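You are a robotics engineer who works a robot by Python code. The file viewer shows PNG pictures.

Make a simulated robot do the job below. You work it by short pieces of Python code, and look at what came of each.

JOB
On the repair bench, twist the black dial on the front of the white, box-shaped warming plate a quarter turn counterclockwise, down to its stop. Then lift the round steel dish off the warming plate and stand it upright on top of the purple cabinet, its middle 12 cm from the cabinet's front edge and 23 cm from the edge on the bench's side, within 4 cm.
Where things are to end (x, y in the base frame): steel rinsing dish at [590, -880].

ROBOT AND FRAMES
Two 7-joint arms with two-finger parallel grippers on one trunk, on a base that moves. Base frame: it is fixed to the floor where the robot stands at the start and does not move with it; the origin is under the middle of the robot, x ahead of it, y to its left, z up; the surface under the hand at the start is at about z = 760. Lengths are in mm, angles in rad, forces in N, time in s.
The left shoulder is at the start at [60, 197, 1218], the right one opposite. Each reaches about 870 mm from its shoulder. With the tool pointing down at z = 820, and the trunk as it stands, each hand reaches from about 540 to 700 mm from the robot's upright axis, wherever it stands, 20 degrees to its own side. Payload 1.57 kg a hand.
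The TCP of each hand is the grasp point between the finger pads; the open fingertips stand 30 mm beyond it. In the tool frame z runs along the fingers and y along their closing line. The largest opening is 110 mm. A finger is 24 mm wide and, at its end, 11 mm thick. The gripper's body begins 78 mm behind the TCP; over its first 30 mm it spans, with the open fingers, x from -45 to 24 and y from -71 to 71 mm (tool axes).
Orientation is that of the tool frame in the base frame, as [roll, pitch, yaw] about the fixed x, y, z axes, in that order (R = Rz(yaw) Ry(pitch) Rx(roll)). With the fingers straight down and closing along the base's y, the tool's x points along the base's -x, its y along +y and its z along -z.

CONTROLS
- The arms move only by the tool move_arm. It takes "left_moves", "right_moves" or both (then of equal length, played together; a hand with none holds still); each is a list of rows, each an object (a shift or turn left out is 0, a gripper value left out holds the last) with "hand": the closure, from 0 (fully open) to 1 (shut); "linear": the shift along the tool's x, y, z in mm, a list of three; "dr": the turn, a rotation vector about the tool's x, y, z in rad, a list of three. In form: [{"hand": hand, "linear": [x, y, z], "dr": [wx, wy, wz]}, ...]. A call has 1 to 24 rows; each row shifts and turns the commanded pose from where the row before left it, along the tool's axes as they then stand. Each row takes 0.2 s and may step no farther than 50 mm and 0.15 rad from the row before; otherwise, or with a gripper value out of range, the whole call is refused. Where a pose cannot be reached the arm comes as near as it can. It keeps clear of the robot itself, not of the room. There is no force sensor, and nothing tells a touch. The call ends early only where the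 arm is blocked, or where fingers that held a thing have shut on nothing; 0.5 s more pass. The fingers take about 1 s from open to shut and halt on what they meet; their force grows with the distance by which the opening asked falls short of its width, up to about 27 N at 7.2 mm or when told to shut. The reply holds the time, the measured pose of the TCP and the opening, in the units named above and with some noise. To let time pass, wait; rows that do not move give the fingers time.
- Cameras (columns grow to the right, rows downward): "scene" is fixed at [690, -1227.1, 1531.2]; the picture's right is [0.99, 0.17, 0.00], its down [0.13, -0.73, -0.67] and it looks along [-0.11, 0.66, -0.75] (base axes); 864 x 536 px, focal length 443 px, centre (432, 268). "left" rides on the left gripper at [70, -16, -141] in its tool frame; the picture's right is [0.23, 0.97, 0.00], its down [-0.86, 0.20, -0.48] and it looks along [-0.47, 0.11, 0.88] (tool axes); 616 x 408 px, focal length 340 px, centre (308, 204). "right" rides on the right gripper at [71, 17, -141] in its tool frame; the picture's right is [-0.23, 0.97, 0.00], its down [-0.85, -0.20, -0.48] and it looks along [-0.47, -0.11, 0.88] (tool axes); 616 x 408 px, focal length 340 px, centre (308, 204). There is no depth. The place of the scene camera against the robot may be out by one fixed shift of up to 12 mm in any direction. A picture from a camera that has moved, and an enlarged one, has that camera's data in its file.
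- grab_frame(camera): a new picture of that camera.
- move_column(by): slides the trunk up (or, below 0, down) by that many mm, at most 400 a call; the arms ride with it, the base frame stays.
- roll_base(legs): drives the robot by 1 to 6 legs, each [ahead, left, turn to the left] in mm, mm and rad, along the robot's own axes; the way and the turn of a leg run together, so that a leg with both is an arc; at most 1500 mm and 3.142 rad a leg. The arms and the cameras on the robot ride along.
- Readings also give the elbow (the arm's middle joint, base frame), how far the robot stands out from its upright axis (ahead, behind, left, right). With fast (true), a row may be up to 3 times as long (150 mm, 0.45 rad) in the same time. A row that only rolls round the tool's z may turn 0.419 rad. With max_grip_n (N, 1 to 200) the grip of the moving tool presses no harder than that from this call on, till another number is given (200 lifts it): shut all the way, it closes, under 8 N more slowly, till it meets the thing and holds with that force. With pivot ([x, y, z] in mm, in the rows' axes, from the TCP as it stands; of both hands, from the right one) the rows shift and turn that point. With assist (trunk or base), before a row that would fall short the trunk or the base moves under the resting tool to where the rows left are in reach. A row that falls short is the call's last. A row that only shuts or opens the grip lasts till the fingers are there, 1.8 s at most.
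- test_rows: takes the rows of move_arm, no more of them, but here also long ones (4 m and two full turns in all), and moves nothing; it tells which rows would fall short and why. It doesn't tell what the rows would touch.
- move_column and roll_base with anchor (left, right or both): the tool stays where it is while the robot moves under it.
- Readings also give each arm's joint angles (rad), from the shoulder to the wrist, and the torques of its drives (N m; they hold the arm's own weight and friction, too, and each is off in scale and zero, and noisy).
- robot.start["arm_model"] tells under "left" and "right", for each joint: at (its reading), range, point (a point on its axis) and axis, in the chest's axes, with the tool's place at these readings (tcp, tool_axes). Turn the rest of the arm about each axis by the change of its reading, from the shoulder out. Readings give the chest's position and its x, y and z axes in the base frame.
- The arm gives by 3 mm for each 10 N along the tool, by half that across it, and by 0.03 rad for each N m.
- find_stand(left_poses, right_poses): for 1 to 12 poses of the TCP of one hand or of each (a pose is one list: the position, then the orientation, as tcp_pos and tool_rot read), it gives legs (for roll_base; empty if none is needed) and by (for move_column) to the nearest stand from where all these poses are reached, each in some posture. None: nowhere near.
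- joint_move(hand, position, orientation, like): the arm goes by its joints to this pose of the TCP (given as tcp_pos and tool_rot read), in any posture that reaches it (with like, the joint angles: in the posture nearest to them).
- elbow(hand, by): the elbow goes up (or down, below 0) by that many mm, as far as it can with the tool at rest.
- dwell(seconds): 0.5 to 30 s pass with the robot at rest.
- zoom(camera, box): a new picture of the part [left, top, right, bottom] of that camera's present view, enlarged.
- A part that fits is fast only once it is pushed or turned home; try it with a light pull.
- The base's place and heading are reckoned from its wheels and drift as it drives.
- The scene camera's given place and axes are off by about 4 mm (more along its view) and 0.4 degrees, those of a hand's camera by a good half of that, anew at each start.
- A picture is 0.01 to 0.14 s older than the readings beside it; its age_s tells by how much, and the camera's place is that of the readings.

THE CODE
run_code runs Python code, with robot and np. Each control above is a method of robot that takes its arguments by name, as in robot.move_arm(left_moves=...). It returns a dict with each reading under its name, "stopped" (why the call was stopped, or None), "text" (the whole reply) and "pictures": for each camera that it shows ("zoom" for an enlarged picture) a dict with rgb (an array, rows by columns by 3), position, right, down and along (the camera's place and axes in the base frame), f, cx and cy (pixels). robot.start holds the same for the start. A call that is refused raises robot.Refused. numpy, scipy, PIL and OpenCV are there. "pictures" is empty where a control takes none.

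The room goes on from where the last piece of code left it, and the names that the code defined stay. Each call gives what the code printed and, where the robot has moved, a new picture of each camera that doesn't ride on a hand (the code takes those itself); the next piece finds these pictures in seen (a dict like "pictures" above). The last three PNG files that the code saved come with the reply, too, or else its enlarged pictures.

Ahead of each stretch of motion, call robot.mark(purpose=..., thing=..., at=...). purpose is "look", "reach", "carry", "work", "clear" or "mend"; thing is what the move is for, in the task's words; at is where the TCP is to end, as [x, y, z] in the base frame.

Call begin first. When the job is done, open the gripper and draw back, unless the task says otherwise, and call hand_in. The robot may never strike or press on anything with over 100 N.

Request:
begin()

```text
The code runs in /workdir/runs/start0.
time: 0.0
left_tcp_pos: [441.6, -84.5, 1032.2]
left_tool_rot: [3.141, 0.0, -3.141]
left_width: 110.0
left_joint angles: [-0.518, 0.641, 0.161, 1.634, -0.126, 0.876, 0.73]
left_joint torques: [1.33, -14.98, 1.33, -4.95, 0.0, 0.33, 0.07]
left_elbow: [245.9, 86.9, 1443.1]
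right_tcp_pos: [311.8, -324.6, 1073.1]
right_tool_rot: [3.139, -0.001, -3.141]
right_width: 110.1
right_joint angles: [0.431, 0.042, -0.035, 2.374, 0.002, 0.726, -0.469]
right_joint torques: [0.36, -6.86, -0.22, -4.9, 0.02, 0.16, 0.04]
right_elbow: [105.5, -222.9, 1523.4]
trunk travel left (down, up): [-713.0, 277.0]
robot x, y, heading: [-0.4, 1.5, 0.006]
stands out: [497.0, 290.0, 287.0, 396.0]
chest position: [2.6, -2.4, 1215.2]
chest axes: [[1.0, 0.0, -0.0017], [0.0, 1.0, 0.0014], [0.0017, -0.0014, 1.0]]
at 0 s; pictures: scene
```

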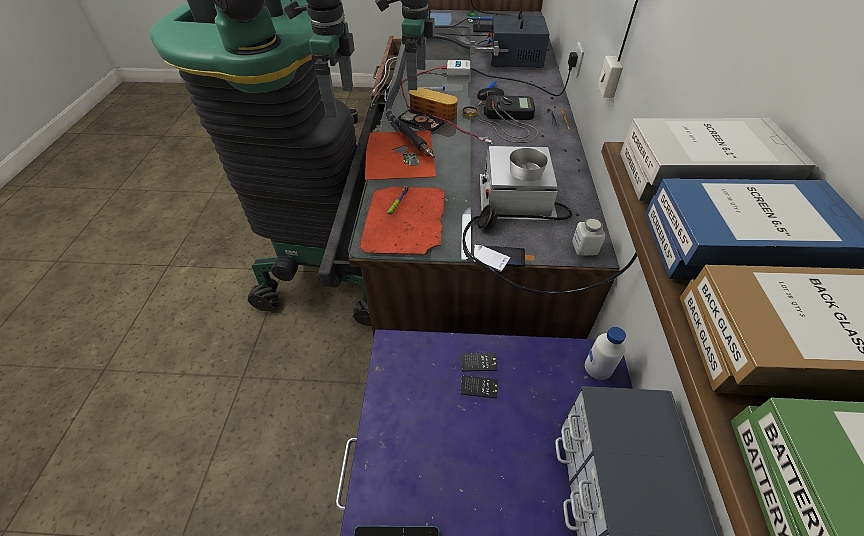

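```python
import numpy as np, json
from PIL import Image
print(robot.start.keys())
print(robot.start['arm_model'])
def save(p,n): Image.fromarray(p['rgb']).save(n)
S0=robot.start['pictures']['scene']
print({k:v for k,v in S0.items() if k!='rgb'})
L0=robot.grab_frame(camera='left')['pictures']['left']
R0=robot.grab_frame(camera='right')['pictures']['right']
save(L0,'l.png');save(R0,'r.png')
Z=robot.zoom(camera='scene',box=[450,130,594,240])['pictures']['zoom']
save(Z,'z.png')
for p in (L0,R0,Z): print({k:v for k,v in p.items() if k!='rgb'})
```

```text
dict_keys(['stopped', 'text', 'time', 'left_tcp_pos', 'left_tool_rot', 'left_width', 'left_joint angles', 'left_joint torques', 'left_elbow', 'right_tcp_pos', 'right_tool_rot', 'right_width', 'right_joint angles', 'right_joint torques', 'right_elbow', 'trunk travel left (down, up)', 'robot x, y, heading', 'stands out', 'chest position', 'chest axes', 'pictures', 'arm_model'])
{'left': {'at': [-0.51906, 0.64019, 0.16092, 1.63415, -0.12497, 0.87563, 0.7292], 'range': [[-2.25147, 2.25147], [-0.31416, 2.70526], [-2.56563, 2.56563], [0.03491, 2.56563], [-2.86234, 2.86234], [-2.00713, 2.00713], [-3.00197, 3.00197]], 'point': [[58.1, 198.7, -99.2], [57.9, 198.9, 0.8], [106.1, 171.4, 75.7], [240.2, 88.3, 229.5], [316.8, 25.9, 193.5], [437.8, -82.0, 59.4], [438.0, -82.2, -10.6]], 'axis': [[-0.0017, 0.0014, 1.0], [0.496, 0.8683, -0.0003], [-0.5173, 0.2952, -0.8033], [0.6013, 0.7933, -0.0957], [-0.575, 0.5128, 0.6375], [0.6657, 0.7462, 0.0002], [-0.0031, 0.0024, 1.0]], 'slides': [False, False, False, False, False, False, False], 'tcp': [438.5, -82.6, -183.6], 'tool_axes': [[-1.0, -0.0007, -0.0031], [-0.0007, 1.0, -0.0024], [0.0031, -0.0024, -1.0]]}, 'right': {'at': [0.43179, 0.04119, -0.0356, 2.37382, 0.00244, 0.72588, -0.46932], 'range':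 [[-2.25147, 2.25147], [-0.31416, 2.70526], [-2.56563, 2.56563], [0.03491, 2.56563], [-2.86234, 2.86234], [-2.00713, 2.00713], [-3.00197, 3.00197]], 'point': [[58.1, -195.6, -98.7], [57.9, -195.5, 1.3], [61.2, -197.0, 94.5], [100.6, -216.4, 310.3], [183.1, -258.1, 260.1], [308.0, -321.5, 103.2], [308.2, -321.6, 33.2]], 'axis': [[0.0017, -0.0014, -1.0], [0.4184, 0.9082, -0.0005], [0.0356, -0.0158, 0.9992], [0.4506, 0.8927, -0.0019], [0.594, -0.3014, -0.7459], [0.4522, 0.8919, -0.0003], [0.0025, -0.0016, -1.0]], 'slides': [False, False, False, False, False, False, False], 'tcp': [308.6, -321.9, -139.8], 'tool_axes': [[-1.0, -0.0001, -0.0025], [-0.0001, 1.0, -0.0016], [0.0025, -0.0016, -1.0]]}}
{'position': array([  690. , -1227.1,  1531.2]), 'right': array([0.9853, 0.1707, 0.    ]), 'down': array([ 0.1272, -0.7344, -0.6667]), 'along': array([-0.1138,  0.657 , -0.7453]), 'f': 442.6, 'cx': 432.0, 'cy': 268.0, 'age_s': 0.077}
{'position': array([ 370.9, -101.2, 1171.4]), 'right': array([-2.278e-01,  9.737e-01, -1.000e-04]), 'down': array([0.8546, 0.2   , 0.4793]), 'along': array([ 0.4667,  0.1092, -0.8776]), 'f': 340.3, 'cx': 308.0, 'cy': 204.0, 'age_s': 0.04}
{'position': array([ 241.3, -307.2, 1213.6]), 'right': array([2.284e-01, 9.736e-01, 7.000e-04]), 'down': array([ 0.855 , -0.2009,  0.478 ]), 'along': array([ 0.4655, -0.1087, -0.8784]), 'f': 340.3, 'cx': 308.0, 'cy': 204.0, 'age_s': 0.036}
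{'position': array([  690. , -1227.1,  1531.2]), 'right': array([0.9853, 0.1707, 0.    ]), 'down': array([ 0.1272, -0.7344, -0.6667]), 'along': array([-0.1138,  0.657 , -0.7453]), 'f': 2156.9, 'cx': -6.5, 'cy': 672.4, 'age_s': 0.077}
at 0 s; pictures: l.png, r.png, z.png
```

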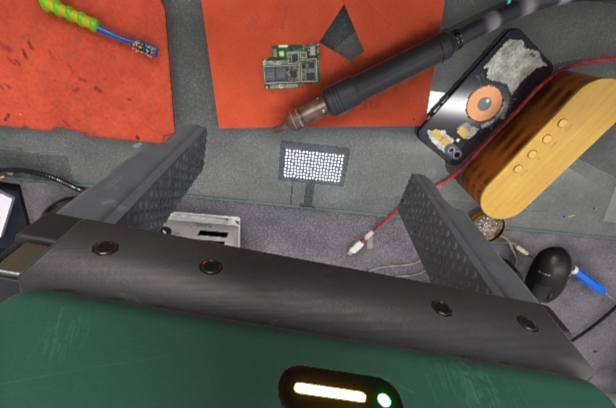

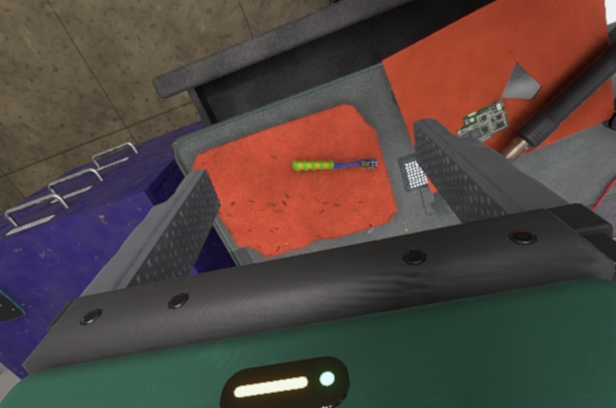

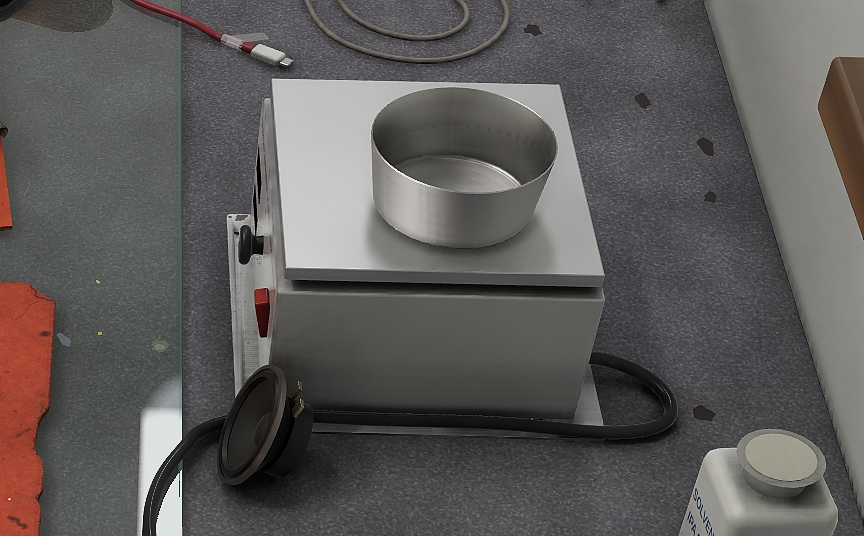

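```python
def zoom(cam,box,name):
    p=robot.zoom(camera=cam,box=box)['pictures']['zoom']; save(p,name); return p
Z1=zoom('scene',[470,160,520,210],'z1.png')
Z2=zoom('left',[140,190,260,270],'z2.png')
Z3=zoom('scene',[330,300,700,536],'z3.png')
for p in (Z1,Z2,Z3): print(p['rgb'].shape,{k:v for k,v in p.items() if k in('f','cx','cy')})
```

```text
(536, 864, 3) {'f': 4745.2, 'cx': -243.4, 'cy': 1157.8}
(408, 616, 3) {'f': 1735.6, 'cx': 858.8, 'cy': 71.4}
(536, 864, 3) {'f': 1005.3, 'cx': 243.5, 'cy': -72.7}
at 0 s; pictures: z1.png, z2.png, z3.png
```

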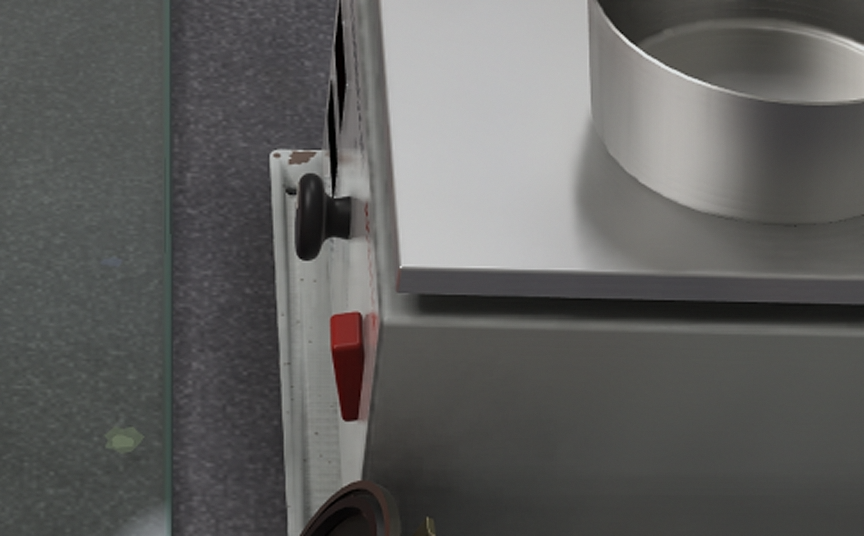

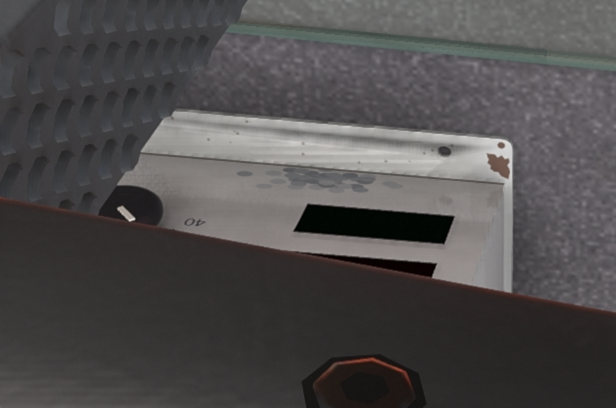

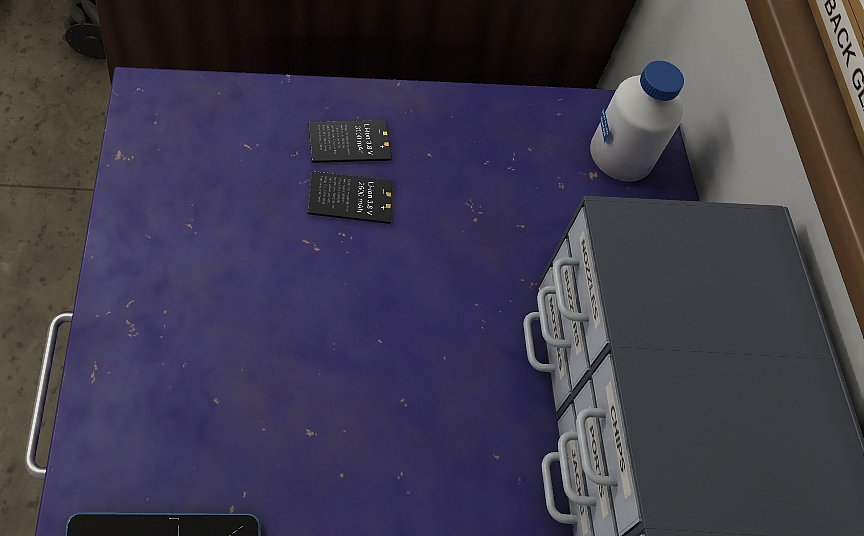

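```python
from scipy.spatial.transform import Rotation as Rot
np.set_printoptions(precision=3,suppress=True)
def ray(p,u,v):
    d=np.array(p['along'])+np.array(p['right'])*(u-p['cx'])/p['f']+np.array(p['down'])*(v-p['cy'])/p['f']
    return np.array(p['position'],float),d/np.linalg.norm(d)
def onz(p,u,v,z):
    o,d=ray(p,u,v); return o+d*(z-o[2])/d[2]
def onx(p,u,v,x):
    o,d=ray(p,u,v); return o+d*(x-o[0])/d[0]
def proj(p,X):
    d=np.array(X,float)-p['position']; z=d@p['along']
    return np.stack([p['cx']+p['f']*(d@p['right'])/z,p['cy']+p['f']*(d@p['down'])/z],-1)
def tri(*obs):
    A=np.zeros((3,3));b=np.zeros(3);rs=[]
    for p,u,v in obs:
        o,d=ray(p,u,v);M=np.eye(3)-np.outer(d,d);A+=M;b+=M@o;rs.append((o,M))
    X=np.linalg.solve(A,b)
    return X,[round(float(np.linalg.norm(M@(X-o))),1) for o,M in rs]
print('rust',tri((Z1,301,157),(Z2,498,163)))
print('screw',tri((Z1,290,190),(Z2,445,151)))
print('dial',tri((Z1,300,217),(Z2,128,207)))
print('usb',tri((Z,292,63),(L0,349,253)))
print('tool blue', tri((S0,406,188),(L0,156,51),(R0,376,163)))
for n,(u,v) in dict(tl=(272,79),tr=(559,85),bl=(286,267),br=(604,275)).items():
    print(n,[onz(Z,u,v,z) for z in (850,870,890)])
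print('base', onz(Z,228,215,765),onz(Z,605,437,762))
print('bench corner',onz(S0,348,258,760),onz(S0,620,270,760), tri((S0,348,258),(R0,175,143)))
print('cab corner',tri((Z3,114,67),(R0,204,122)))
for z in (500,600,700,750,800):print(z,onz(Z3,114,67,z),onz(Z3,36,535,z),onz(Z3,600,88,z))
Z4=zoom('right',[0,100,240,330],'z4.png')
Z5=zoom('scene',[230,80,480,340],'z5.png')
```

```text
rust (array([ 653.439, -142.611,  741.963]), [0.7, 0.7])
screw (array([ 652.202, -158.143,  742.362]), [0.3, 0.3])
dial (array([ 658.112, -231.18 ,  788.342]), [0.2, 0.2])
usb (array([671.02 ,  35.063, 739.747]), [0.1, 0.1])
tool blue (array([ 443.576, -256.182,  753.501]), [4.0, 4.4, 3.5])
tl [array([ 663.846, -158.906,  850.   ]), array([ 664.614, -190.268,  870.   ]), array([ 665.382, -221.63 ,  890.   ])]
tr [array([ 822.784, -137.442,  850.   ]), array([ 818.885, -169.435,  870.   ]), array([ 814.987, -201.427,  890.   ])]
bl [array([ 685.506, -328.141,  850.   ]), array([ 685.638, -354.534,  870.   ]), array([ 685.77 , -380.927,  890.   ])]
br [array([ 845.014, -307.151,  850.   ]), array([ 840.463, -334.161,  870.   ]), array([ 835.912, -361.17 ,  890.   ])]
base [ 647.305 -172.418  765.   ] [ 863.456 -328.649  762.   ]
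bench corner [ 369.294 -549.935  760.   ] [1004.631 -478.701  760.   ] (array([ 355.479, -530.163,  735.479]), [4.0, 4.0])
cab corner (array([ 395.819, -565.051,  479.564]), [15.8, 15.8])
500 [ 415.512 -571.23   500.   ] [  474.226 -1067.412   500.   ] [ 999.818 -500.628  500.   ]
600 [ 442.13  -634.833  600.   ] [  495.151 -1082.898   600.   ] [ 969.774 -571.078  600.   ]
700 [ 468.748 -698.435  700.   ] [  516.075 -1098.383   700.   ] [ 939.73  -641.527  700.   ]
750 [ 482.058 -730.236  750.   ] [  526.538 -1106.126   750.   ] [ 924.707 -676.751  750.   ]
800 [ 495.367 -762.038  800.   ] [  537.    -1113.869   800.   ] [ 909.685 -711.976  800.   ]
at 0 s; pictures: z4.png, z5.png
```

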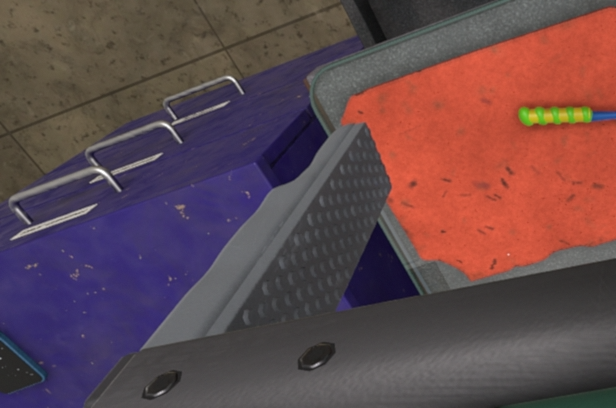

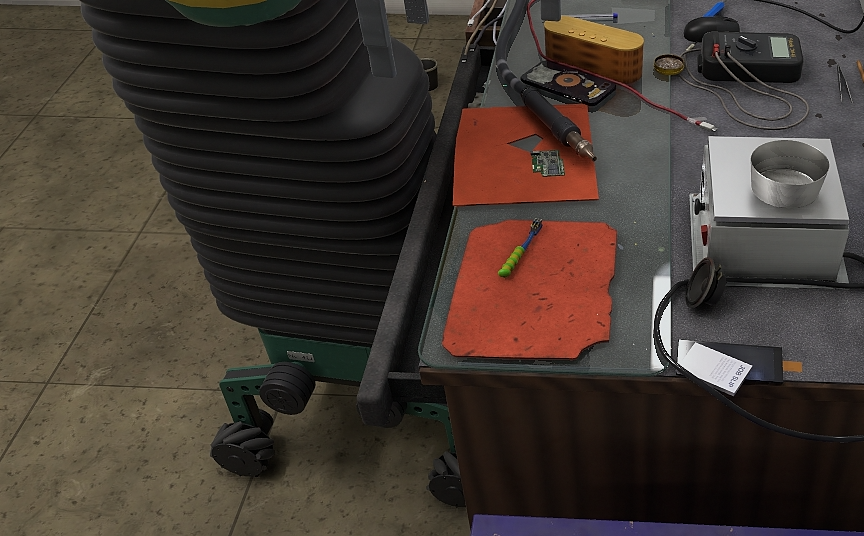

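```python
print('cab corner',tri((Z3,114,67),(Z4,258,160)))
print('chip',tri((Z3,120,155),(Z4,248,195)),tri((Z3,120,155),(Z4,182,211)))
print('chip2',tri((Z3,130,328),(Z4,73,272)))
print('handle',tri((Z3,54,320),(Z4,108,167)),tri((Z3,30,465),(Z4,10,198)))
print('phone',tri((Z3,258,518),(Z4,45,378)))
Z6=zoom('right',[260,130,460,230],'z6.png')
Z7=zoom('scene',[370,130,470,230],'z7.png')
Z8=zoom('left',[220,20,420,220],'z8.png')
```

```text
cab corner (array([ 449.671, -664.499,  643.318]), [4.5, 4.5])
chip (array([ 487.969, -731.963,  599.633]), [13.9, 13.9]) (array([ 484.228, -767.785,  651.313]), [3.9, 3.9])
chip2 (array([ 532.182, -929.796,  651.636]), [6.8, 6.8])
handle (array([ 445.634, -900.975,  557.618]), [2.7, 2.7]) (array([  458.619, -1030.78 ,   567.2  ]), [8.8, 8.8])
phone (array([  666.173, -1054.828,   659.486]), [5.4, 5.4])
at 0 s; pictures: z6.png, z7.png, z8.png
```

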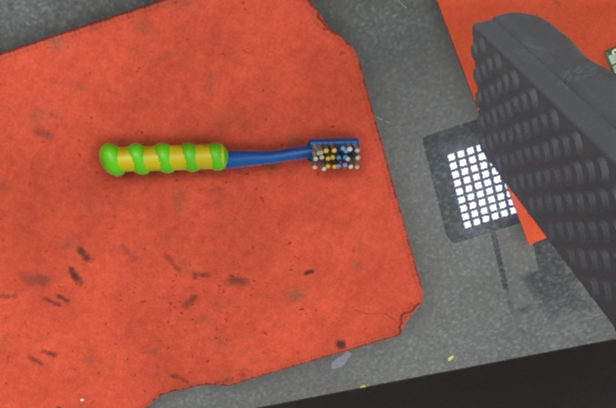

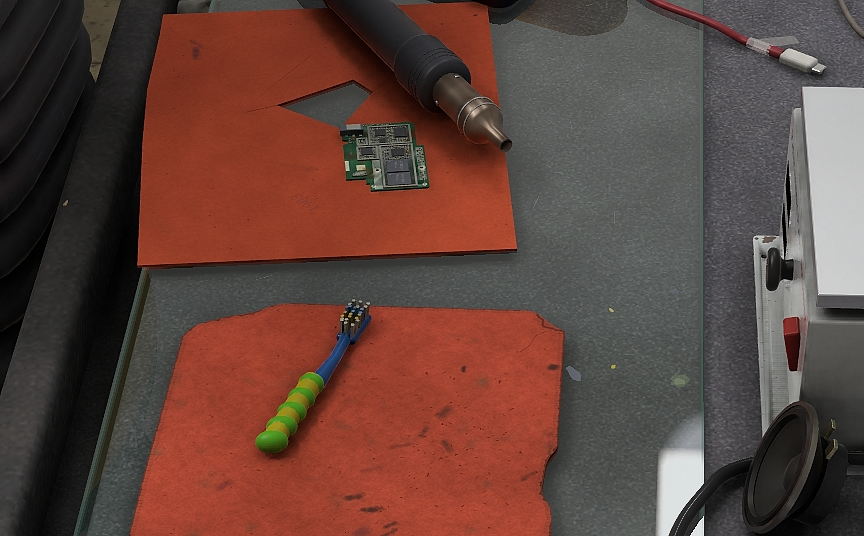

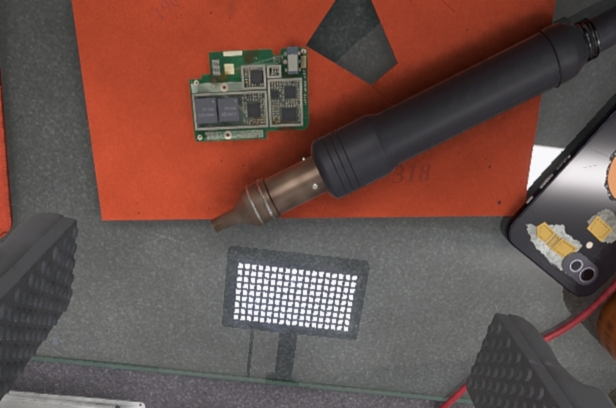

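```python
print(onz(L0,315,163,745),ray(L0,315,163)[1]); print(onz(Z6,455,190,745),ray(Z6,455,190)[1],onz(Z8,236,293,745),ray(Z8,236,293)[1])
print('lamp mirror',tri((Z6,455,190),(Z8,236,293)))
Z9=zoom('scene',[270,0,460,118],'z9.png')
Z10=zoom('right',[130,90,530,300],'z10.png')
Z11=zoom('right',[440,40,580,170],'z11.png')
```

```text
[534.581 -53.273 745.   ] [ 0.356  0.104 -0.928]
[ 476.415 -208.45   745.   ] [ 0.441  0.185 -0.878] [544.679 -92.605 745.   ] [ 0.377  0.019 -0.926]
lamp mirror (array([795.379, -78.072, 118.667]), [4.6, 4.6])
at 0 s; pictures: z9.png, z10.png, z11.png
```

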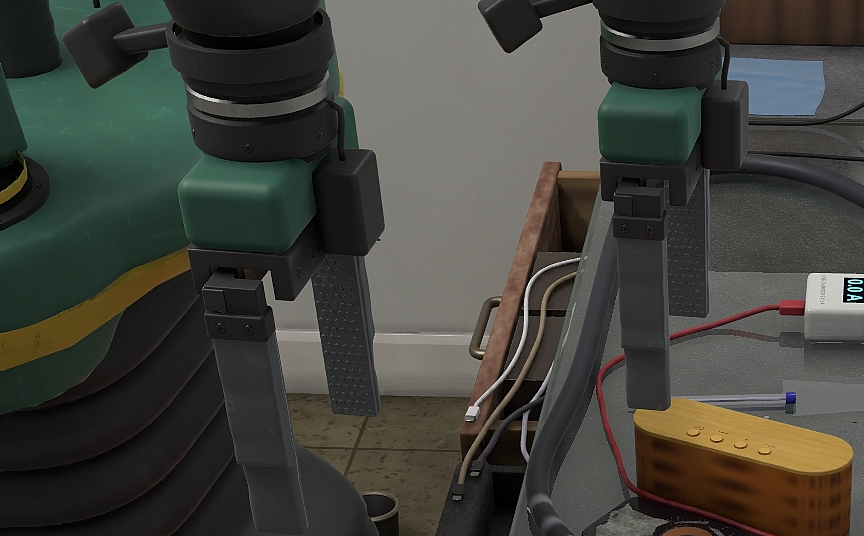

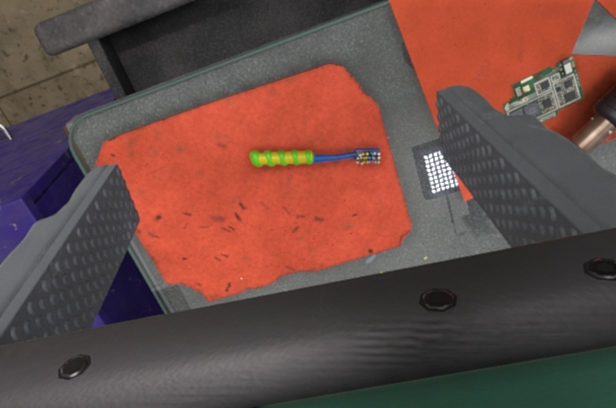

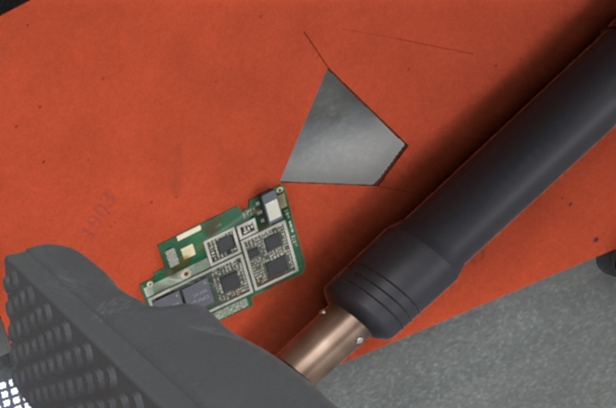

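```python
from scipy.optimize import least_squares
def ony(p,u,v,y):
    o,d=ray(p,u,v); return o+d*(y-o[1])/d[1]
print('cam cube',[ony(Z9,u,v,-315) for u,v in [(62,35),(90,88),(147,50),(115,0)]])
pts={
 'hole1':[(Z7,277,105),(Z11,328,68)],
 'hole2':[(Z7,353,80),(Z11,408,145),(Z8,398,64)],
 'hole3':[(Z7,373,93),(Z11,380,186),(Z8,373,85)],
 'hole4':[(Z7,343,127),(Z11,280,181),(Z8,307,46)],
 'pcbh':[(Z7,377,172),(Z11,186,273),(Z8,225,87)],
 'y1':[(Z7,611,310),(Z6,451,357)],
 'y2':[(Z7,613,367),(Z6,362,386)],
 's1':[(Z7,552,367),(Z6,341,344)],
 's2':[(Z7,463,369),(Z6,308,272)],
 'matc':[(Z7,517,249),(Z8,102,220)],
 'rust':[(Z1,301,157),(Z2,498,163)],
 'screw':[(Z1,290,190),(Z2,445,151)],
 'cab':[(Z3,114,67),(Z4,258,160)],
 'chip':[(Z3,120,155),(Z4,182,211)],
 'chip2':[(Z3,130,328),(Z4,73,272)],
}
for k,o in pts.items(): print(k,tri(*o), tri(*o[1:]) if len(o)==3 else '')
AM=robot.start['arm_model']
def fk(hand,q,chest=None,axes=None):
    m=AM[hand]; R=np.eye(3);t=np.zeros(3);P=[]
    for i in range(7):
        p=np.array(m['point'][i]);a=np.array(m['axis'][i]);a=a/np.linalg.norm(a)
        P.append(R@p+t)
        Ri=Rot.from_rotvec(a*(q[i]-m['at'][i])).as_matrix()
        t=R@(p-Ri@p)+t;R=R@Ri
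    c=np.array(robot.start['chest position'] if chest is None else chest);A=np.array(robot.start['chest axes'] if axes is None else axes).T
    return A@(R@np.array(m['tcp'])+t)+c, A@R@np.array(m['tool_axes']).T, np.array([A@p+c for p in P])
def ik(hand,pos,Rm,q0,chest=None,axes=None,w=0.5):
    rg=np.array(AM[hand]['range']);q0=np.clip(q0,rg[:,0]+1e-3,rg[:,1]-1e-3)
    def f(q):
        p,R,_=fk(hand,q,chest,axes)
        return np.r_[p-pos,300*Rot.from_matrix(R@Rm.T).as_rotvec(),w*(q-q0)]
    r=least_squares(f,q0,bounds=(rg[:,0],rg[:,1]))
    return r.x,np.linalg.norm(r.fun[:6])
def Rrpy(r): return Rot.from_euler('xyz',r).as_matrix()
def rpy(R): return [float(v) for v in Rot.from_matrix(R).as_euler('xyz')]
def Rtool(yaw,tilt):
    # tool z heads along yaw, tilt below horizontal; camera on the robot's/under side
    z=np.array([np.cos(yaw)*np.cos(tilt),np.sin(yaw)*np.cos(tilt),-np.sin(tilt)]);y=np.array([-np.sin(yaw),np.cos(yaw),0])
    return np.stack([np.cross(y,z),y,z],1)
print(fk('right',robot.start['right_joint angles']))
print(fk('left',robot.start['left_joint angles'])[2])
```

```text
cam cube [array([ 231.107, -315.   , 1218.882]), array([ 238.775, -315.   , 1197.857]), array([ 269.481, -315.   , 1215.017]), array([ 259.327, -315.   , 1234.119])]
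hole1 (array([353.088, -51.578, 734.124]), [1.9, 1.9]) 
hole2 (array([391.004, -26.086, 741.034]), [4.4, 4.3, 4.6]) (array([386.571, -31.444, 754.95 ]), [2.1, 2.1])
hole3 (array([405.417, -36.575, 740.766]), [4.3, 4.4, 5.0]) (array([400.153, -42.237, 756.92 ]), [1.7, 1.7])
hole4 (array([394.562, -78.376, 742.608]), [6.1, 4.4, 5.3]) (array([389.288, -82.368, 755.49 ]), [2.0, 2.0])
pcbh (array([ 424.978, -119.072,  743.885]), [4.4, 4.4, 4.8]) (array([ 419.383, -121.67 ,  757.964]), [2.0, 2.0])
y1 (array([ 576.672, -218.153,  741.023]), [0.8, 0.8]) 
y2 (array([ 584.116, -266.917,  742.174]), [1.3, 1.3]) 
s1 (array([ 553.333, -274.412,  744.094]), [1.1, 1.1]) 
s2 (array([ 507.573, -284.164,  743.713]), [2.0, 2.0]) 
matc (array([ 517.915, -182.414,  746.855]), [2.6, 2.6]) 
rust (array([ 653.439, -142.611,  741.963]), [0.7, 0.7]) 
screw (array([ 652.202, -158.143,  742.362]), [0.3, 0.3]) 
cab (array([ 449.671, -664.499,  643.318]), [4.5, 4.5]) 
chip (array([ 484.228, -767.785,  651.313]), [3.9, 3.9]) 
chip2 (array([ 532.182, -929.796,  651.636]), [6.8, 6.8]) 
(array([ 310.904, -323.719, 1074.156]), array([[-1.   , -0.002, -0.   ],
       [-0.001,  1.   ,  0.   ],
       [ 0.   ,  0.   , -1.   ]]), array([[  60.532, -197.862, 1116.127],
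       [  60.502, -197.902, 1216.128],
       [  64.031, -199.561, 1309.317],
       [ 103.981, -219.286, 1524.987],
       [ 186.409, -260.779, 1474.497],
       [ 310.99 , -323.716, 1317.157],
       [ 310.993, -323.702, 1247.157]]))
[[  60.531  196.439 1116.179]
 [  60.501  196.499 1216.18 ]
 [ 108.91   168.915 1290.914]
 [ 243.466   85.679 1444.242]
 [ 320.046   23.416 1407.961]
 [ 440.845  -84.138 1273.402]
 [ 440.901  -84.162 1203.402]]
at 0 s; pictures: none, as the robot has not moved
```

```python
def camkey(p):
    pos=np.array(p['position'])
    if np.linalg.norm(pos-S0['position'])<1: return 'S'
    if np.linalg.norm(pos-L0['position'])<10: return 'L'
    return 'R'
def adj(p,x):
    q=dict(p);Rr=Rot.from_rotvec(x[3:6]).as_matrix()
    q['position']=np.array(p['position'])+x[:3]
    for k in('right','down','along'): q[k]=Rr@np.array(p[k])
    return q
def bundle0():
    names=list(pts);X0=np.array([tri(*pts[k])[0] for k in names])
    def f(x):
        C=dict(S=x[:6],L=x[6:12],R=x[12:18]);X=x[18:].reshape(-1,3);r=[]
        for k,Xi in zip(names,X):
            for p,u,v in pts[k]: r+=list((proj(adj(p,C[camkey(p)]),Xi)-[u,v])/2)
        r+=list(C['S'][:3]/7)+list(C['S'][3:]/0.005)
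        for c in 'LR': r+=list(C[c][:3]/2)+list(C[c][3:]/0.004)
        return np.array(r)
    r=least_squares(f,np.r_[np.zeros(18),X0.ravel()],x_scale='jac')
    print(r.cost,r.x[:18].reshape(3,6))
    for k,X in zip(names,r.x[18:].reshape(-1,3)):print(k,X)
    return r.x[:18].reshape(3,6)
C0=bundle0()
D0=tri((adj(Z1,C0[0]),300,217),(adj(Z2,C0[1]),128,207));print('dial',D0)
D0=D0[0]
yaw=np.radians(7.3);n=np.array([np.cos(yaw),np.sin(yaw),0])
def dialpose(C,n,tilt,phi,cp):
    R=Rot.from_rotvec(-n*phi).as_matrix()@Rtool(np.arctan2(n[1],n[0]),tilt)
    return C-R@np.array(cp),R
for tilt in (30,35):
    q=np.array([0.2,1.4,0,1.6,0,-0.9,-0.3])
    for ph in (-45,-22,0,22,45):
        p,R=dialpose(D0+4*n,n,np.radians(tilt),np.radians(ph),[-5,0,25])
        q,e=ik('right',p,R,q);P=fk('right',q)[2]
        print(tilt,ph,p,q,round(e,1),P[3],P[4],P[5])
```

```text
5.585985450812357 [[-6.615 -0.227  7.567  0.003  0.003  0.002]
 [-0.751  0.44  -0.58   0.001  0.002 -0.001]
 [ 1.291 -0.422 -0.037 -0.    -0.002  0.   ]]
hole1 [348.053 -66.511 758.8  ]
hole2 [386.26  -32.498 758.126]
hole3 [400.315 -42.487 757.803]
hole4 [389.565 -82.641 758.165]
pcbh [ 419.429 -121.686  758.737]
y1 [ 566.928 -222.048  757.442]
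y2 [ 574.534 -269.211  757.625]
s1 [ 544.187 -276.657  759.764]
s2 [ 499.166 -286.387  759.78 ]
matc [ 509.262 -179.938  758.994]
rust [ 642.714 -140.914  753.827]
screw [ 641.563 -156.039  753.916]
cab [ 444.114 -660.626  654.002]
chip [ 478.627 -763.288  660.377]
chip2 [ 527.341 -924.979  659.675]
dial (array([ 647.664, -226.969,  798.087]), [0.4, 0.4])
30 -45 [ 628.411 -235.26   803.864] [ 0.383  1.545 -0.001  1.425 -0.958 -1.108  1.007] 0.0 [ 349.394 -314.202 1188.577] [ 397.479 -333.616 1097.057] [ 430.61  -347.239  889.803]
30 -22 [ 628.066 -232.565  805.662] [ 0.206  1.441 -0.086  1.601 -0.623 -1.053  0.581] 0.0 [ 365.861 -264.805 1221.435] [ 408.348 -282.433 1126.834] [ 425.127 -304.465  918.339]
30 0 [ 627.677 -229.53   806.257] [-0.008  1.412 -0.177  1.694 -0.249 -1.044  0.207] 0.0 [ 372.791 -201.661 1230.826] [ 411.7   -219.433 1134.725] [ 418.948 -256.271  927.776]
30 22 [ 627.288 -226.494  805.662] [-0.221  1.454 -0.254  1.705  0.137 -1.05  -0.151] 0.0 [ 367.364 -137.981 1218.284] [ 405.621 -155.878 1121.945] [ 412.77  -208.081  918.325]
30 45 [ 626.943 -223.8    803.864] [-0.391  1.557 -0.299  1.628  0.516 -1.079 -0.557] 0.0 [ 352.068  -88.923 1186.534] [ 392.196 -104.514 1090.556] [ 407.288 -165.309  889.773]
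35 -45 [ 629.394 -236.612  805.331] [ 0.34   1.52  -0.073  1.396 -1.034 -1.088  1.138] 0.0 [ 353.767 -304.482 1196.614] [ 405.107 -329.676 1108.327] [ 444.502 -359.683  903.913]
35 -22 [ 628.962 -233.234  807.585] [ 0.141  1.402 -0.17   1.599 -0.682 -0.991  0.718] 0.0 [ 368.676 -247.571 1233.798] [ 414.587 -271.084 1142.122] [ 438.177 -310.329  936.84 ]
35 0 [ 628.474 -229.428  808.331] [-0.115  1.379 -0.29   1.707 -0.268 -0.945  0.358] 0.0 [ 371.032 -172.122 1241.887] [ 414.278 -196.68  1149.194] [ 431.047 -254.723  947.731]
35 22 [ 627.986 -225.621  807.585] [-0.383  1.448 -0.406  1.72   0.176 -0.896  0.019] 0.0 [ 355.393  -94.125 1221.84 ] [ 400.21  -119.998 1130.258] [ 423.919 -199.119  936.828]
35 45 [ 627.554 -222.243  805.331] [-0.593  1.586 -0.479  1.631  0.662 -0.857 -0.426] 0.0 [ 326.884  -38.195 1180.065] [ 376.256  -60.976 1090.017] [ 417.592 -149.767  903.886]
at 0 s; pictures: none, as the robot has not moved
```

```python
from scipy.spatial.transform import Slerp
st=robot.start
def pose(hand,s=None):
    s=s or st
    return np.array(s[hand+'_tcp_pos'],float),Rrpy(s[hand+'_tool_rot'])
def rows_from(p0,R0,path,hands=None):
    rows=[]
    for i,(p,R) in enumerate(path):
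        r={'linear':[float(v) for v in R0.T@(p-p0)],'dr':[float(v) for v in Rot.from_matrix(R0.T@R).as_rotvec()]}
        if hands is not None and hands[i] is not None: r['hand']=float(hands[i])
        rows.append(r);p0,R0=p,R
    return rows
def ease(N):
    v=np.minimum(1,np.minimum(np.arange(N)+1,N-np.arange(N))/2.5);return np.cumsum(v)/v.sum()
def line(p0,R0,p1,R1,N):
    rv=Rot.from_matrix(R0.T@R1).as_rotvec()
    return [(p0+(p1-p0)*s,R0@Rot.from_rotvec(rv*s).as_matrix()) for s in ease(N)]
def mx(rows): return round(max(np.linalg.norm(r['linear']) for r in rows),1),round(max(np.linalg.norm(r['dr']) for r in rows),3),len(rows)
tilt=np.radians(32)
pg,Rg=dialpose(D0+4*n,n,tilt,np.radians(-45),[-5,0,25])
ppre=pg-Rg[:,2]*55
qs=np.array(st['right_joint angles'])
qpre,e=ik('right',ppre,Rg,np.array([0.45,1.3,0,1.6,-0.9,-1.1,1.0]));print(qpre,e,ppre)
for s in np.linspace(0,1,11):
    q=qs+(qpre-qs)*s;p,R,P=fk('right',q);print(round(s,1),p,R[:,2],q,'cam',p+R@[71,17,-141])
p0,R0r=pose('right')
path=[fk('right',qs+(qpre-qs)*s)[:2] for s in np.linspace(0,1,13)[1:]]+[dialpose(D0+4*n,n,tilt,np.radians(ph),[-5,0,25]) for ph in np.linspace(-45,50,9)]
rr=rows_from(p0,R0r,path)
pl,Rl=pose('left')
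lp=line(pl,Rl,np.array([340,290,1070.]),Rl,12);lp+=[lp[-1]]*9
t=robot.test_rows(left_moves=rows_from(pl,Rl,lp),right_moves=rr);print(t)
```

```text
[ 0.455  1.444 -0.047  1.602 -1.046 -1.177  0.983] 0.00029101597553852387 [ 585.137 -262.178  825.066]
0.0 [ 310.904 -323.719 1074.156] [-0.  0. -1.] [ 0.431  0.042 -0.035  2.374  0.002  0.726 -0.469] cam [ 239.924 -306.83  1215.18 ]
0.1 [ 358.205 -364.287 1052.654] [ 0.088 -0.111 -0.99 ] [ 0.433  0.182 -0.036  2.297 -0.103  0.536 -0.324] cam [ 276.267 -327.927 1183.709]
0.2 [ 406.875 -396.03  1030.311] [ 0.193 -0.19  -0.963] [ 0.436  0.322 -0.037  2.22  -0.208  0.345 -0.179] cam [ 312.614 -346.707 1148.181]
0.3 [ 455.201 -416.963 1006.381] [ 0.309 -0.229 -0.923] [ 0.438  0.463 -0.039  2.142 -0.312  0.155 -0.034] cam [ 348.001 -361.359 1109.471]
0.4 [ 500.897 -425.815  980.477] [ 0.429 -0.226 -0.875] [ 0.441  0.603 -0.04   2.065 -0.417 -0.035  0.112] cam [ 381.055 -370.163 1068.522]
0.5 [ 541.33  -422.15   952.719] [ 0.545 -0.18  -0.819] [ 0.443  0.743 -0.041  1.988 -0.522 -0.226  0.257] cam [ 410.013 -371.788 1026.414]
0.6 [ 573.807 -406.439  923.796] [ 0.648 -0.093 -0.756] [ 0.446  0.883 -0.042  1.911 -0.627 -0.416  0.402] cam [ 432.859 -365.571  984.417]
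0.7 [ 595.891 -380.059  894.921] [ 0.73   0.027 -0.683] [ 0.448  1.023 -0.044  1.834 -0.732 -0.606  0.547] cam [ 447.567 -351.723  943.995]
0.8 [ 605.703 -345.219  867.69 ] [ 0.783  0.171 -0.598] [ 0.451  1.164 -0.045  1.756 -0.837 -0.797  0.692] cam [ 452.415 -331.417  906.722]
0.9 [ 602.161 -304.81   843.858] [ 0.804  0.327 -0.496] [ 0.453  1.304 -0.046  1.679 -0.941 -0.987  0.837] cam [ 446.3   -306.727  874.107]
1.0 [ 585.138 -262.178  825.066] [ 0.794  0.479 -0.375] [ 0.455  1.444 -0.047  1.602 -1.046 -1.177  0.983] cam [ 428.988 -280.404  847.345]
{'stopped': None, 'text': 'every row is in reach', 'every row is in reach': '', 'pictures': {}}
at 0 s; pictures: scene
```

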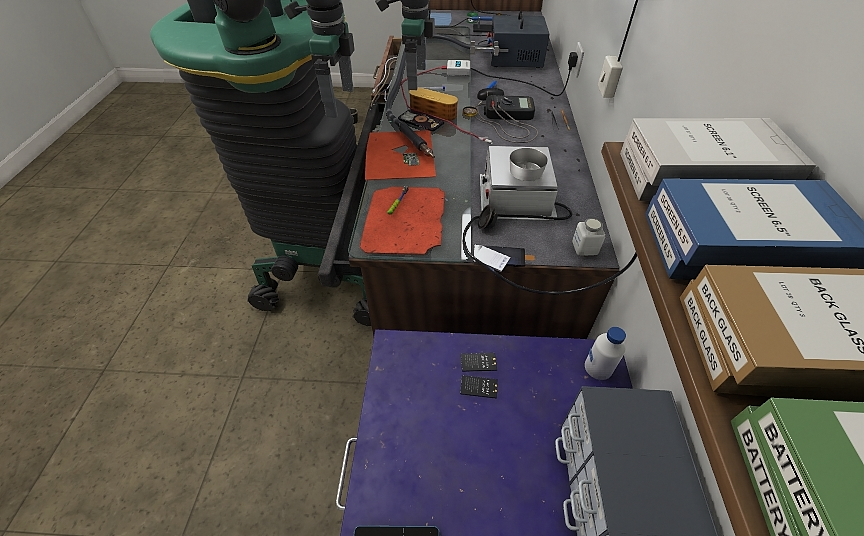

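```python
rv=Rot.from_matrix(R0r.T@Rg).as_rotvec();print(np.linalg.norm(rv))
def camat(p,R):
    Rc=R0r.T@np.stack([R0['right'],R0['down'],R0['along']],1);Rw=R@Rc
    return dict(position=p+R@[71,17,-141],right=Rw[:,0],down=Rw[:,1],along=Rw[:,2],f=340.3,cx=308,cy=204)
q=qs.copy()
for s in np.linspace(0,1,21):
    p=p0+(ppre-p0)*s;R=R0r@Rot.from_rotvec(rv*s).as_matrix()
    q,e=ik('right',p,R,q,w=2)
    print(round(s,2),p,q,round(e,1),proj(camat(p,R),D0),proj(camat(p,R),[755,-245,895]))
s=0.75
pm=p0+(ppre-p0)*s;Rm=R0r@Rot.from_rotvec(rv*s).as_matrix()
path=line(p0,R0r,pm,Rm,12)+line(pm,Rm,ppre,Rg,4)+[dialpose(D0+4*n,n,tilt,np.radians(ph),[-5,0,25]) for ph in np.linspace(-45,50,8)]
lp=line(pl,Rl,np.array([360,260,1060.]),Rl,12);lp+=[lp[-1]]*12
rr=rows_from(p0,R0r,path);print(mx(rr[:12]))
t=robot.test_rows(left_moves=rows_from(pl,Rl,lp),right_moves=rr);print(t)
```

```text
1.2242398664873497
0.0 [ 311.8 -324.6 1073.1] [ 0.433  0.049 -0.036  2.37   0.005  0.725 -0.474] 0.0 [414.882 286.616] [426.466 386.002]
0.05 [ 325.467 -321.479 1060.698] [ 0.454  0.097 -0.031  2.367  0.098  0.66  -0.548] 0.0 [406.756 272.454] [420.877 370.985]
0.1 [ 339.134 -318.358 1048.297] [ 0.485  0.147 -0.013  2.362  0.203  0.599 -0.637] 0.0 [398.648 259.14 ] [415.385 357.134]
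0.15 [ 352.801 -315.237 1035.895] [ 0.53   0.201  0.02   2.357  0.321  0.543 -0.74 ] 0.0 [390.564 246.612] [410.016 344.361]
0.2 [ 366.467 -312.116 1023.493] [ 0.59   0.258  0.072  2.349  0.446  0.491 -0.854] 0.0 [382.517 234.818] [404.803 332.592]
0.25 [ 380.134 -308.995 1011.091] [ 0.666  0.32   0.144  2.338  0.572  0.442 -0.975] 0.0 [374.522 223.722] [399.779 321.767]
0.3 [ 393.801 -305.873  998.69 ] [ 0.755  0.389  0.232  2.325  0.693  0.393 -1.098] 0.0 [366.601 213.293] [394.984 311.837]
0.35 [ 407.468 -302.752  986.288] [ 0.856  0.468  0.335  2.308  0.801  0.341 -1.218] 0.0 [358.782 203.513] [390.461 302.762]
0.4 [ 421.135 -299.631  973.886] [ 0.964  0.561  0.449  2.287  0.888  0.281 -1.33 ] 0.0 [351.103 194.373] [386.259 294.511]
0.45 [ 434.802 -296.51   961.485] [ 1.074  0.673  0.567  2.262  0.943  0.212 -1.427] 0.0 [343.611 185.874] [382.436 287.059]
0.5 [ 448.469 -293.389  949.083] [ 1.174  0.803  0.676  2.233  0.958  0.136 -1.501] 0.0 [336.368 178.029] [379.054 280.387]
0.55 [ 462.136 -290.268  936.681] [ 1.254  0.943  0.763  2.198  0.94   0.064 -1.554] 0.0 [329.451 170.859] [376.185 274.48 ]
0.6 [ 475.802 -287.147  924.28 ] [ 1.312  1.083  0.825  2.158  0.903  0.007 -1.594] 0.0 [322.956 164.4  ] [373.909 269.329]
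0.65 [ 489.469 -284.026  911.878] [ 1.353  1.217  0.868  2.113  0.859 -0.031 -1.627] 0.0 [317.007 158.699] [372.313 264.923]
0.7 [ 503.136 -280.905  899.476] [ 1.38   1.343  0.897  2.061  0.814 -0.051 -1.659] 0.0 [311.756 153.82 ] [371.495 261.255]
0.75 [ 516.803 -277.784  887.074] [ 1.399  1.461  0.919  2.003  0.772 -0.053 -1.69 ] 0.0 [307.391 149.841] [371.56  258.313]
0.8 [ 530.47  -274.662  874.673] [ 1.409  1.572  0.935  1.939  0.734 -0.039 -1.721] 0.0 [304.146 146.857] [372.619 256.084]
0.85 [ 544.137 -271.541  862.271] [ 1.413  1.676  0.949  1.867  0.702 -0.011 -1.752] 0.0 [302.307 144.983] [374.788 254.548]
0.9 [ 557.804 -268.42   849.869] [ 1.408  1.773  0.962  1.788  0.675  0.031 -1.782] 0.0 [302.223 144.351] [378.185 253.676]
0.95 [ 571.471 -265.299  837.468] [ 1.395  1.863  0.975  1.7    0.654  0.085 -1.81 ] 0.0 [304.312 145.112] [382.923 253.425]
1.0 [ 585.137 -262.178  825.066] [ 1.371  1.948  0.991  1.602  0.639  0.152 -1.833] 0.0 [309.07 147.43] [389.109 253.739]
(np.float64(27.0), np.float64(0.088), 12)
{'stopped': None, 'text': 'every row is in reach', 'every row is in reach': '', 'pictures': {}}
at 0 s; pictures: scene
```

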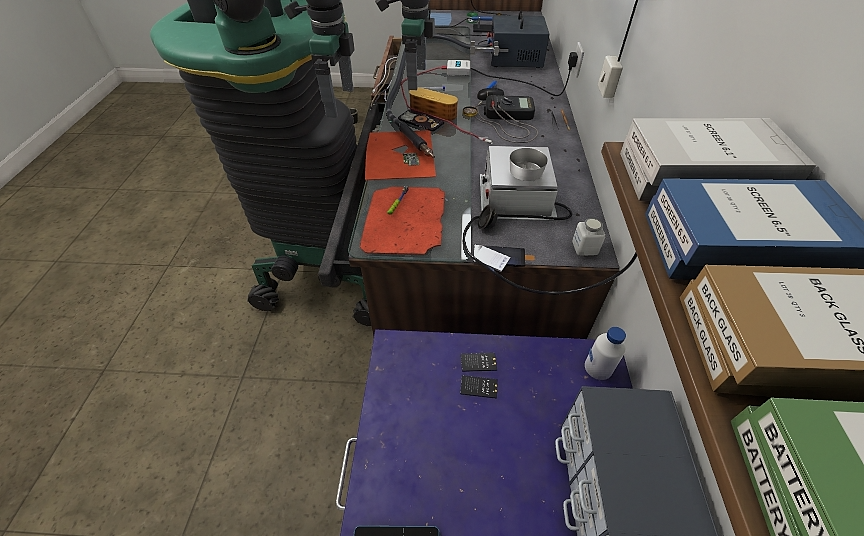

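```python
pm=pg-Rg[:,2]*150+[0,0,45];Rm=Rg
print(pm,proj(camat(pm,Rm),D0),proj(camat(pm,Rm),[[755,-245,895],[755,-295,895],[755,-195,895]]))
qm,e=ik('right',pm,Rm,np.array([0.55,1.05,0,2.0,-1.0,-1.2,0.9]));print(qm,e)
print([fk('right',qs+(qm-qs)*s)[0] for s in np.linspace(0,1,6)])
goalL=np.array([360,240,1060.])
robot.mark(purpose='clear',thing='room in front of the warming plate',at=goalL.tolist())
lr=rows_from(pl,Rl,line(pl,Rl,goalL,Rl,9));print(mx(lr))
st=robot.move_arm(left_moves=lr);print(st['stopped'],st['left_tcp_pos'])
assert st['stopped'] is None
robot.mark(purpose='reach',thing='black dial of the warming plate',at=pg.tolist())
st=robot.joint_move(hand='right',position=pm.tolist(),orientation=rpy(Rm),like=qm.tolist())
print(st['text'])
R1=robot.grab_frame(camera='right')['pictures']['right'];save(R1,'r1.png')
```

```text
[ 509.749 -307.724  905.663] [269.007  87.756] [[340.582 184.275]
 [317.238 218.66 ]
 [363.379 150.696]]
[ 0.62   1.173 -0.105  1.951 -1.222 -1.271  0.922] 0.0004632782749027831
[array([ 310.904, -323.719, 1074.156]), array([ 380.991, -404.028, 1034.382]), array([ 451.522, -442.23 ,  996.195]), array([ 506.932, -431.172,  956.045]), array([ 529.454, -378.871,  921.294]), array([ 509.749, -307.724,  905.663])]
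(np.float64(45.4), np.float64(0.0), 9)
None [357.2, 239.1, 1058.6]
time: 6.6
left_tcp_pos: [356.6, 239.4, 1058.7]
left_tool_rot: [3.139, -0.002, -3.141]
left_width: 110.0
left_joint angles: [0.147, 0.129, 0.005, 2.328, -0.002, 0.684, -0.14]
left_joint torques: [1.67, -8.15, 0.6, -4.4, 0.01, 0.33, 0.05]
left_elbow: [133.0, 210.9, 1518.9]
right_tcp_pos: [510.9, -307.3, 906.1]
right_tool_rot: [2.06, 0.644, 2.426]
right_width: 110.1
right_joint angles: [0.627, 1.169, -0.099, 1.957, -1.227, -1.267, 0.915]
right_joint torques: [0.74, -14.41, 0.02, -1.72, 0.02, -1.28, 0.03]
right_elbow: [301.2, -376.0, 1306.6]
trunk travel left (down, up): [-713.0, 277.0]
robot x, y, heading: [-0.4, 1.5, 0.006]
stands out: [546.0, 290.0, 310.0, 481.0]
chest position: [1.8, -0.6, 1216.6]
chest axes: [[1.0, 0.0, -0.0018], [0.0, 1.0, 0.0008], [0.0018, -0.0008, 1.0]]
at 7 s; pictures: scene, r1.png
```

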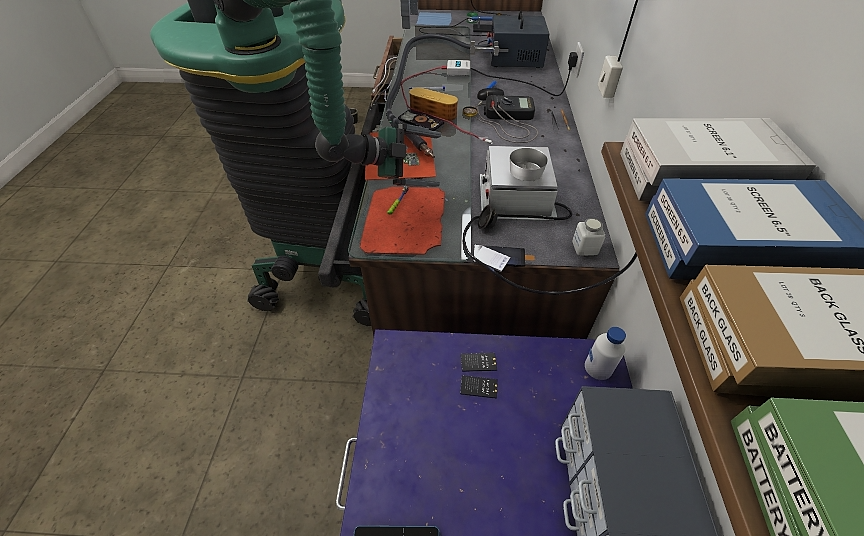

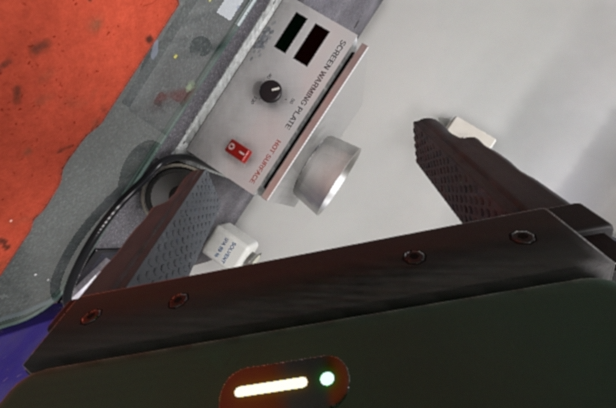

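```python
A1=zoom('right',[220,57,322,125],'a1.png')
A2=zoom('right',[150,0,450,230],'a2.png')
A3=zoom('right',[250,125,400,225],'a3.png')
```

```text
at 7 s; pictures: a1.png, a2.png, a3.png
```

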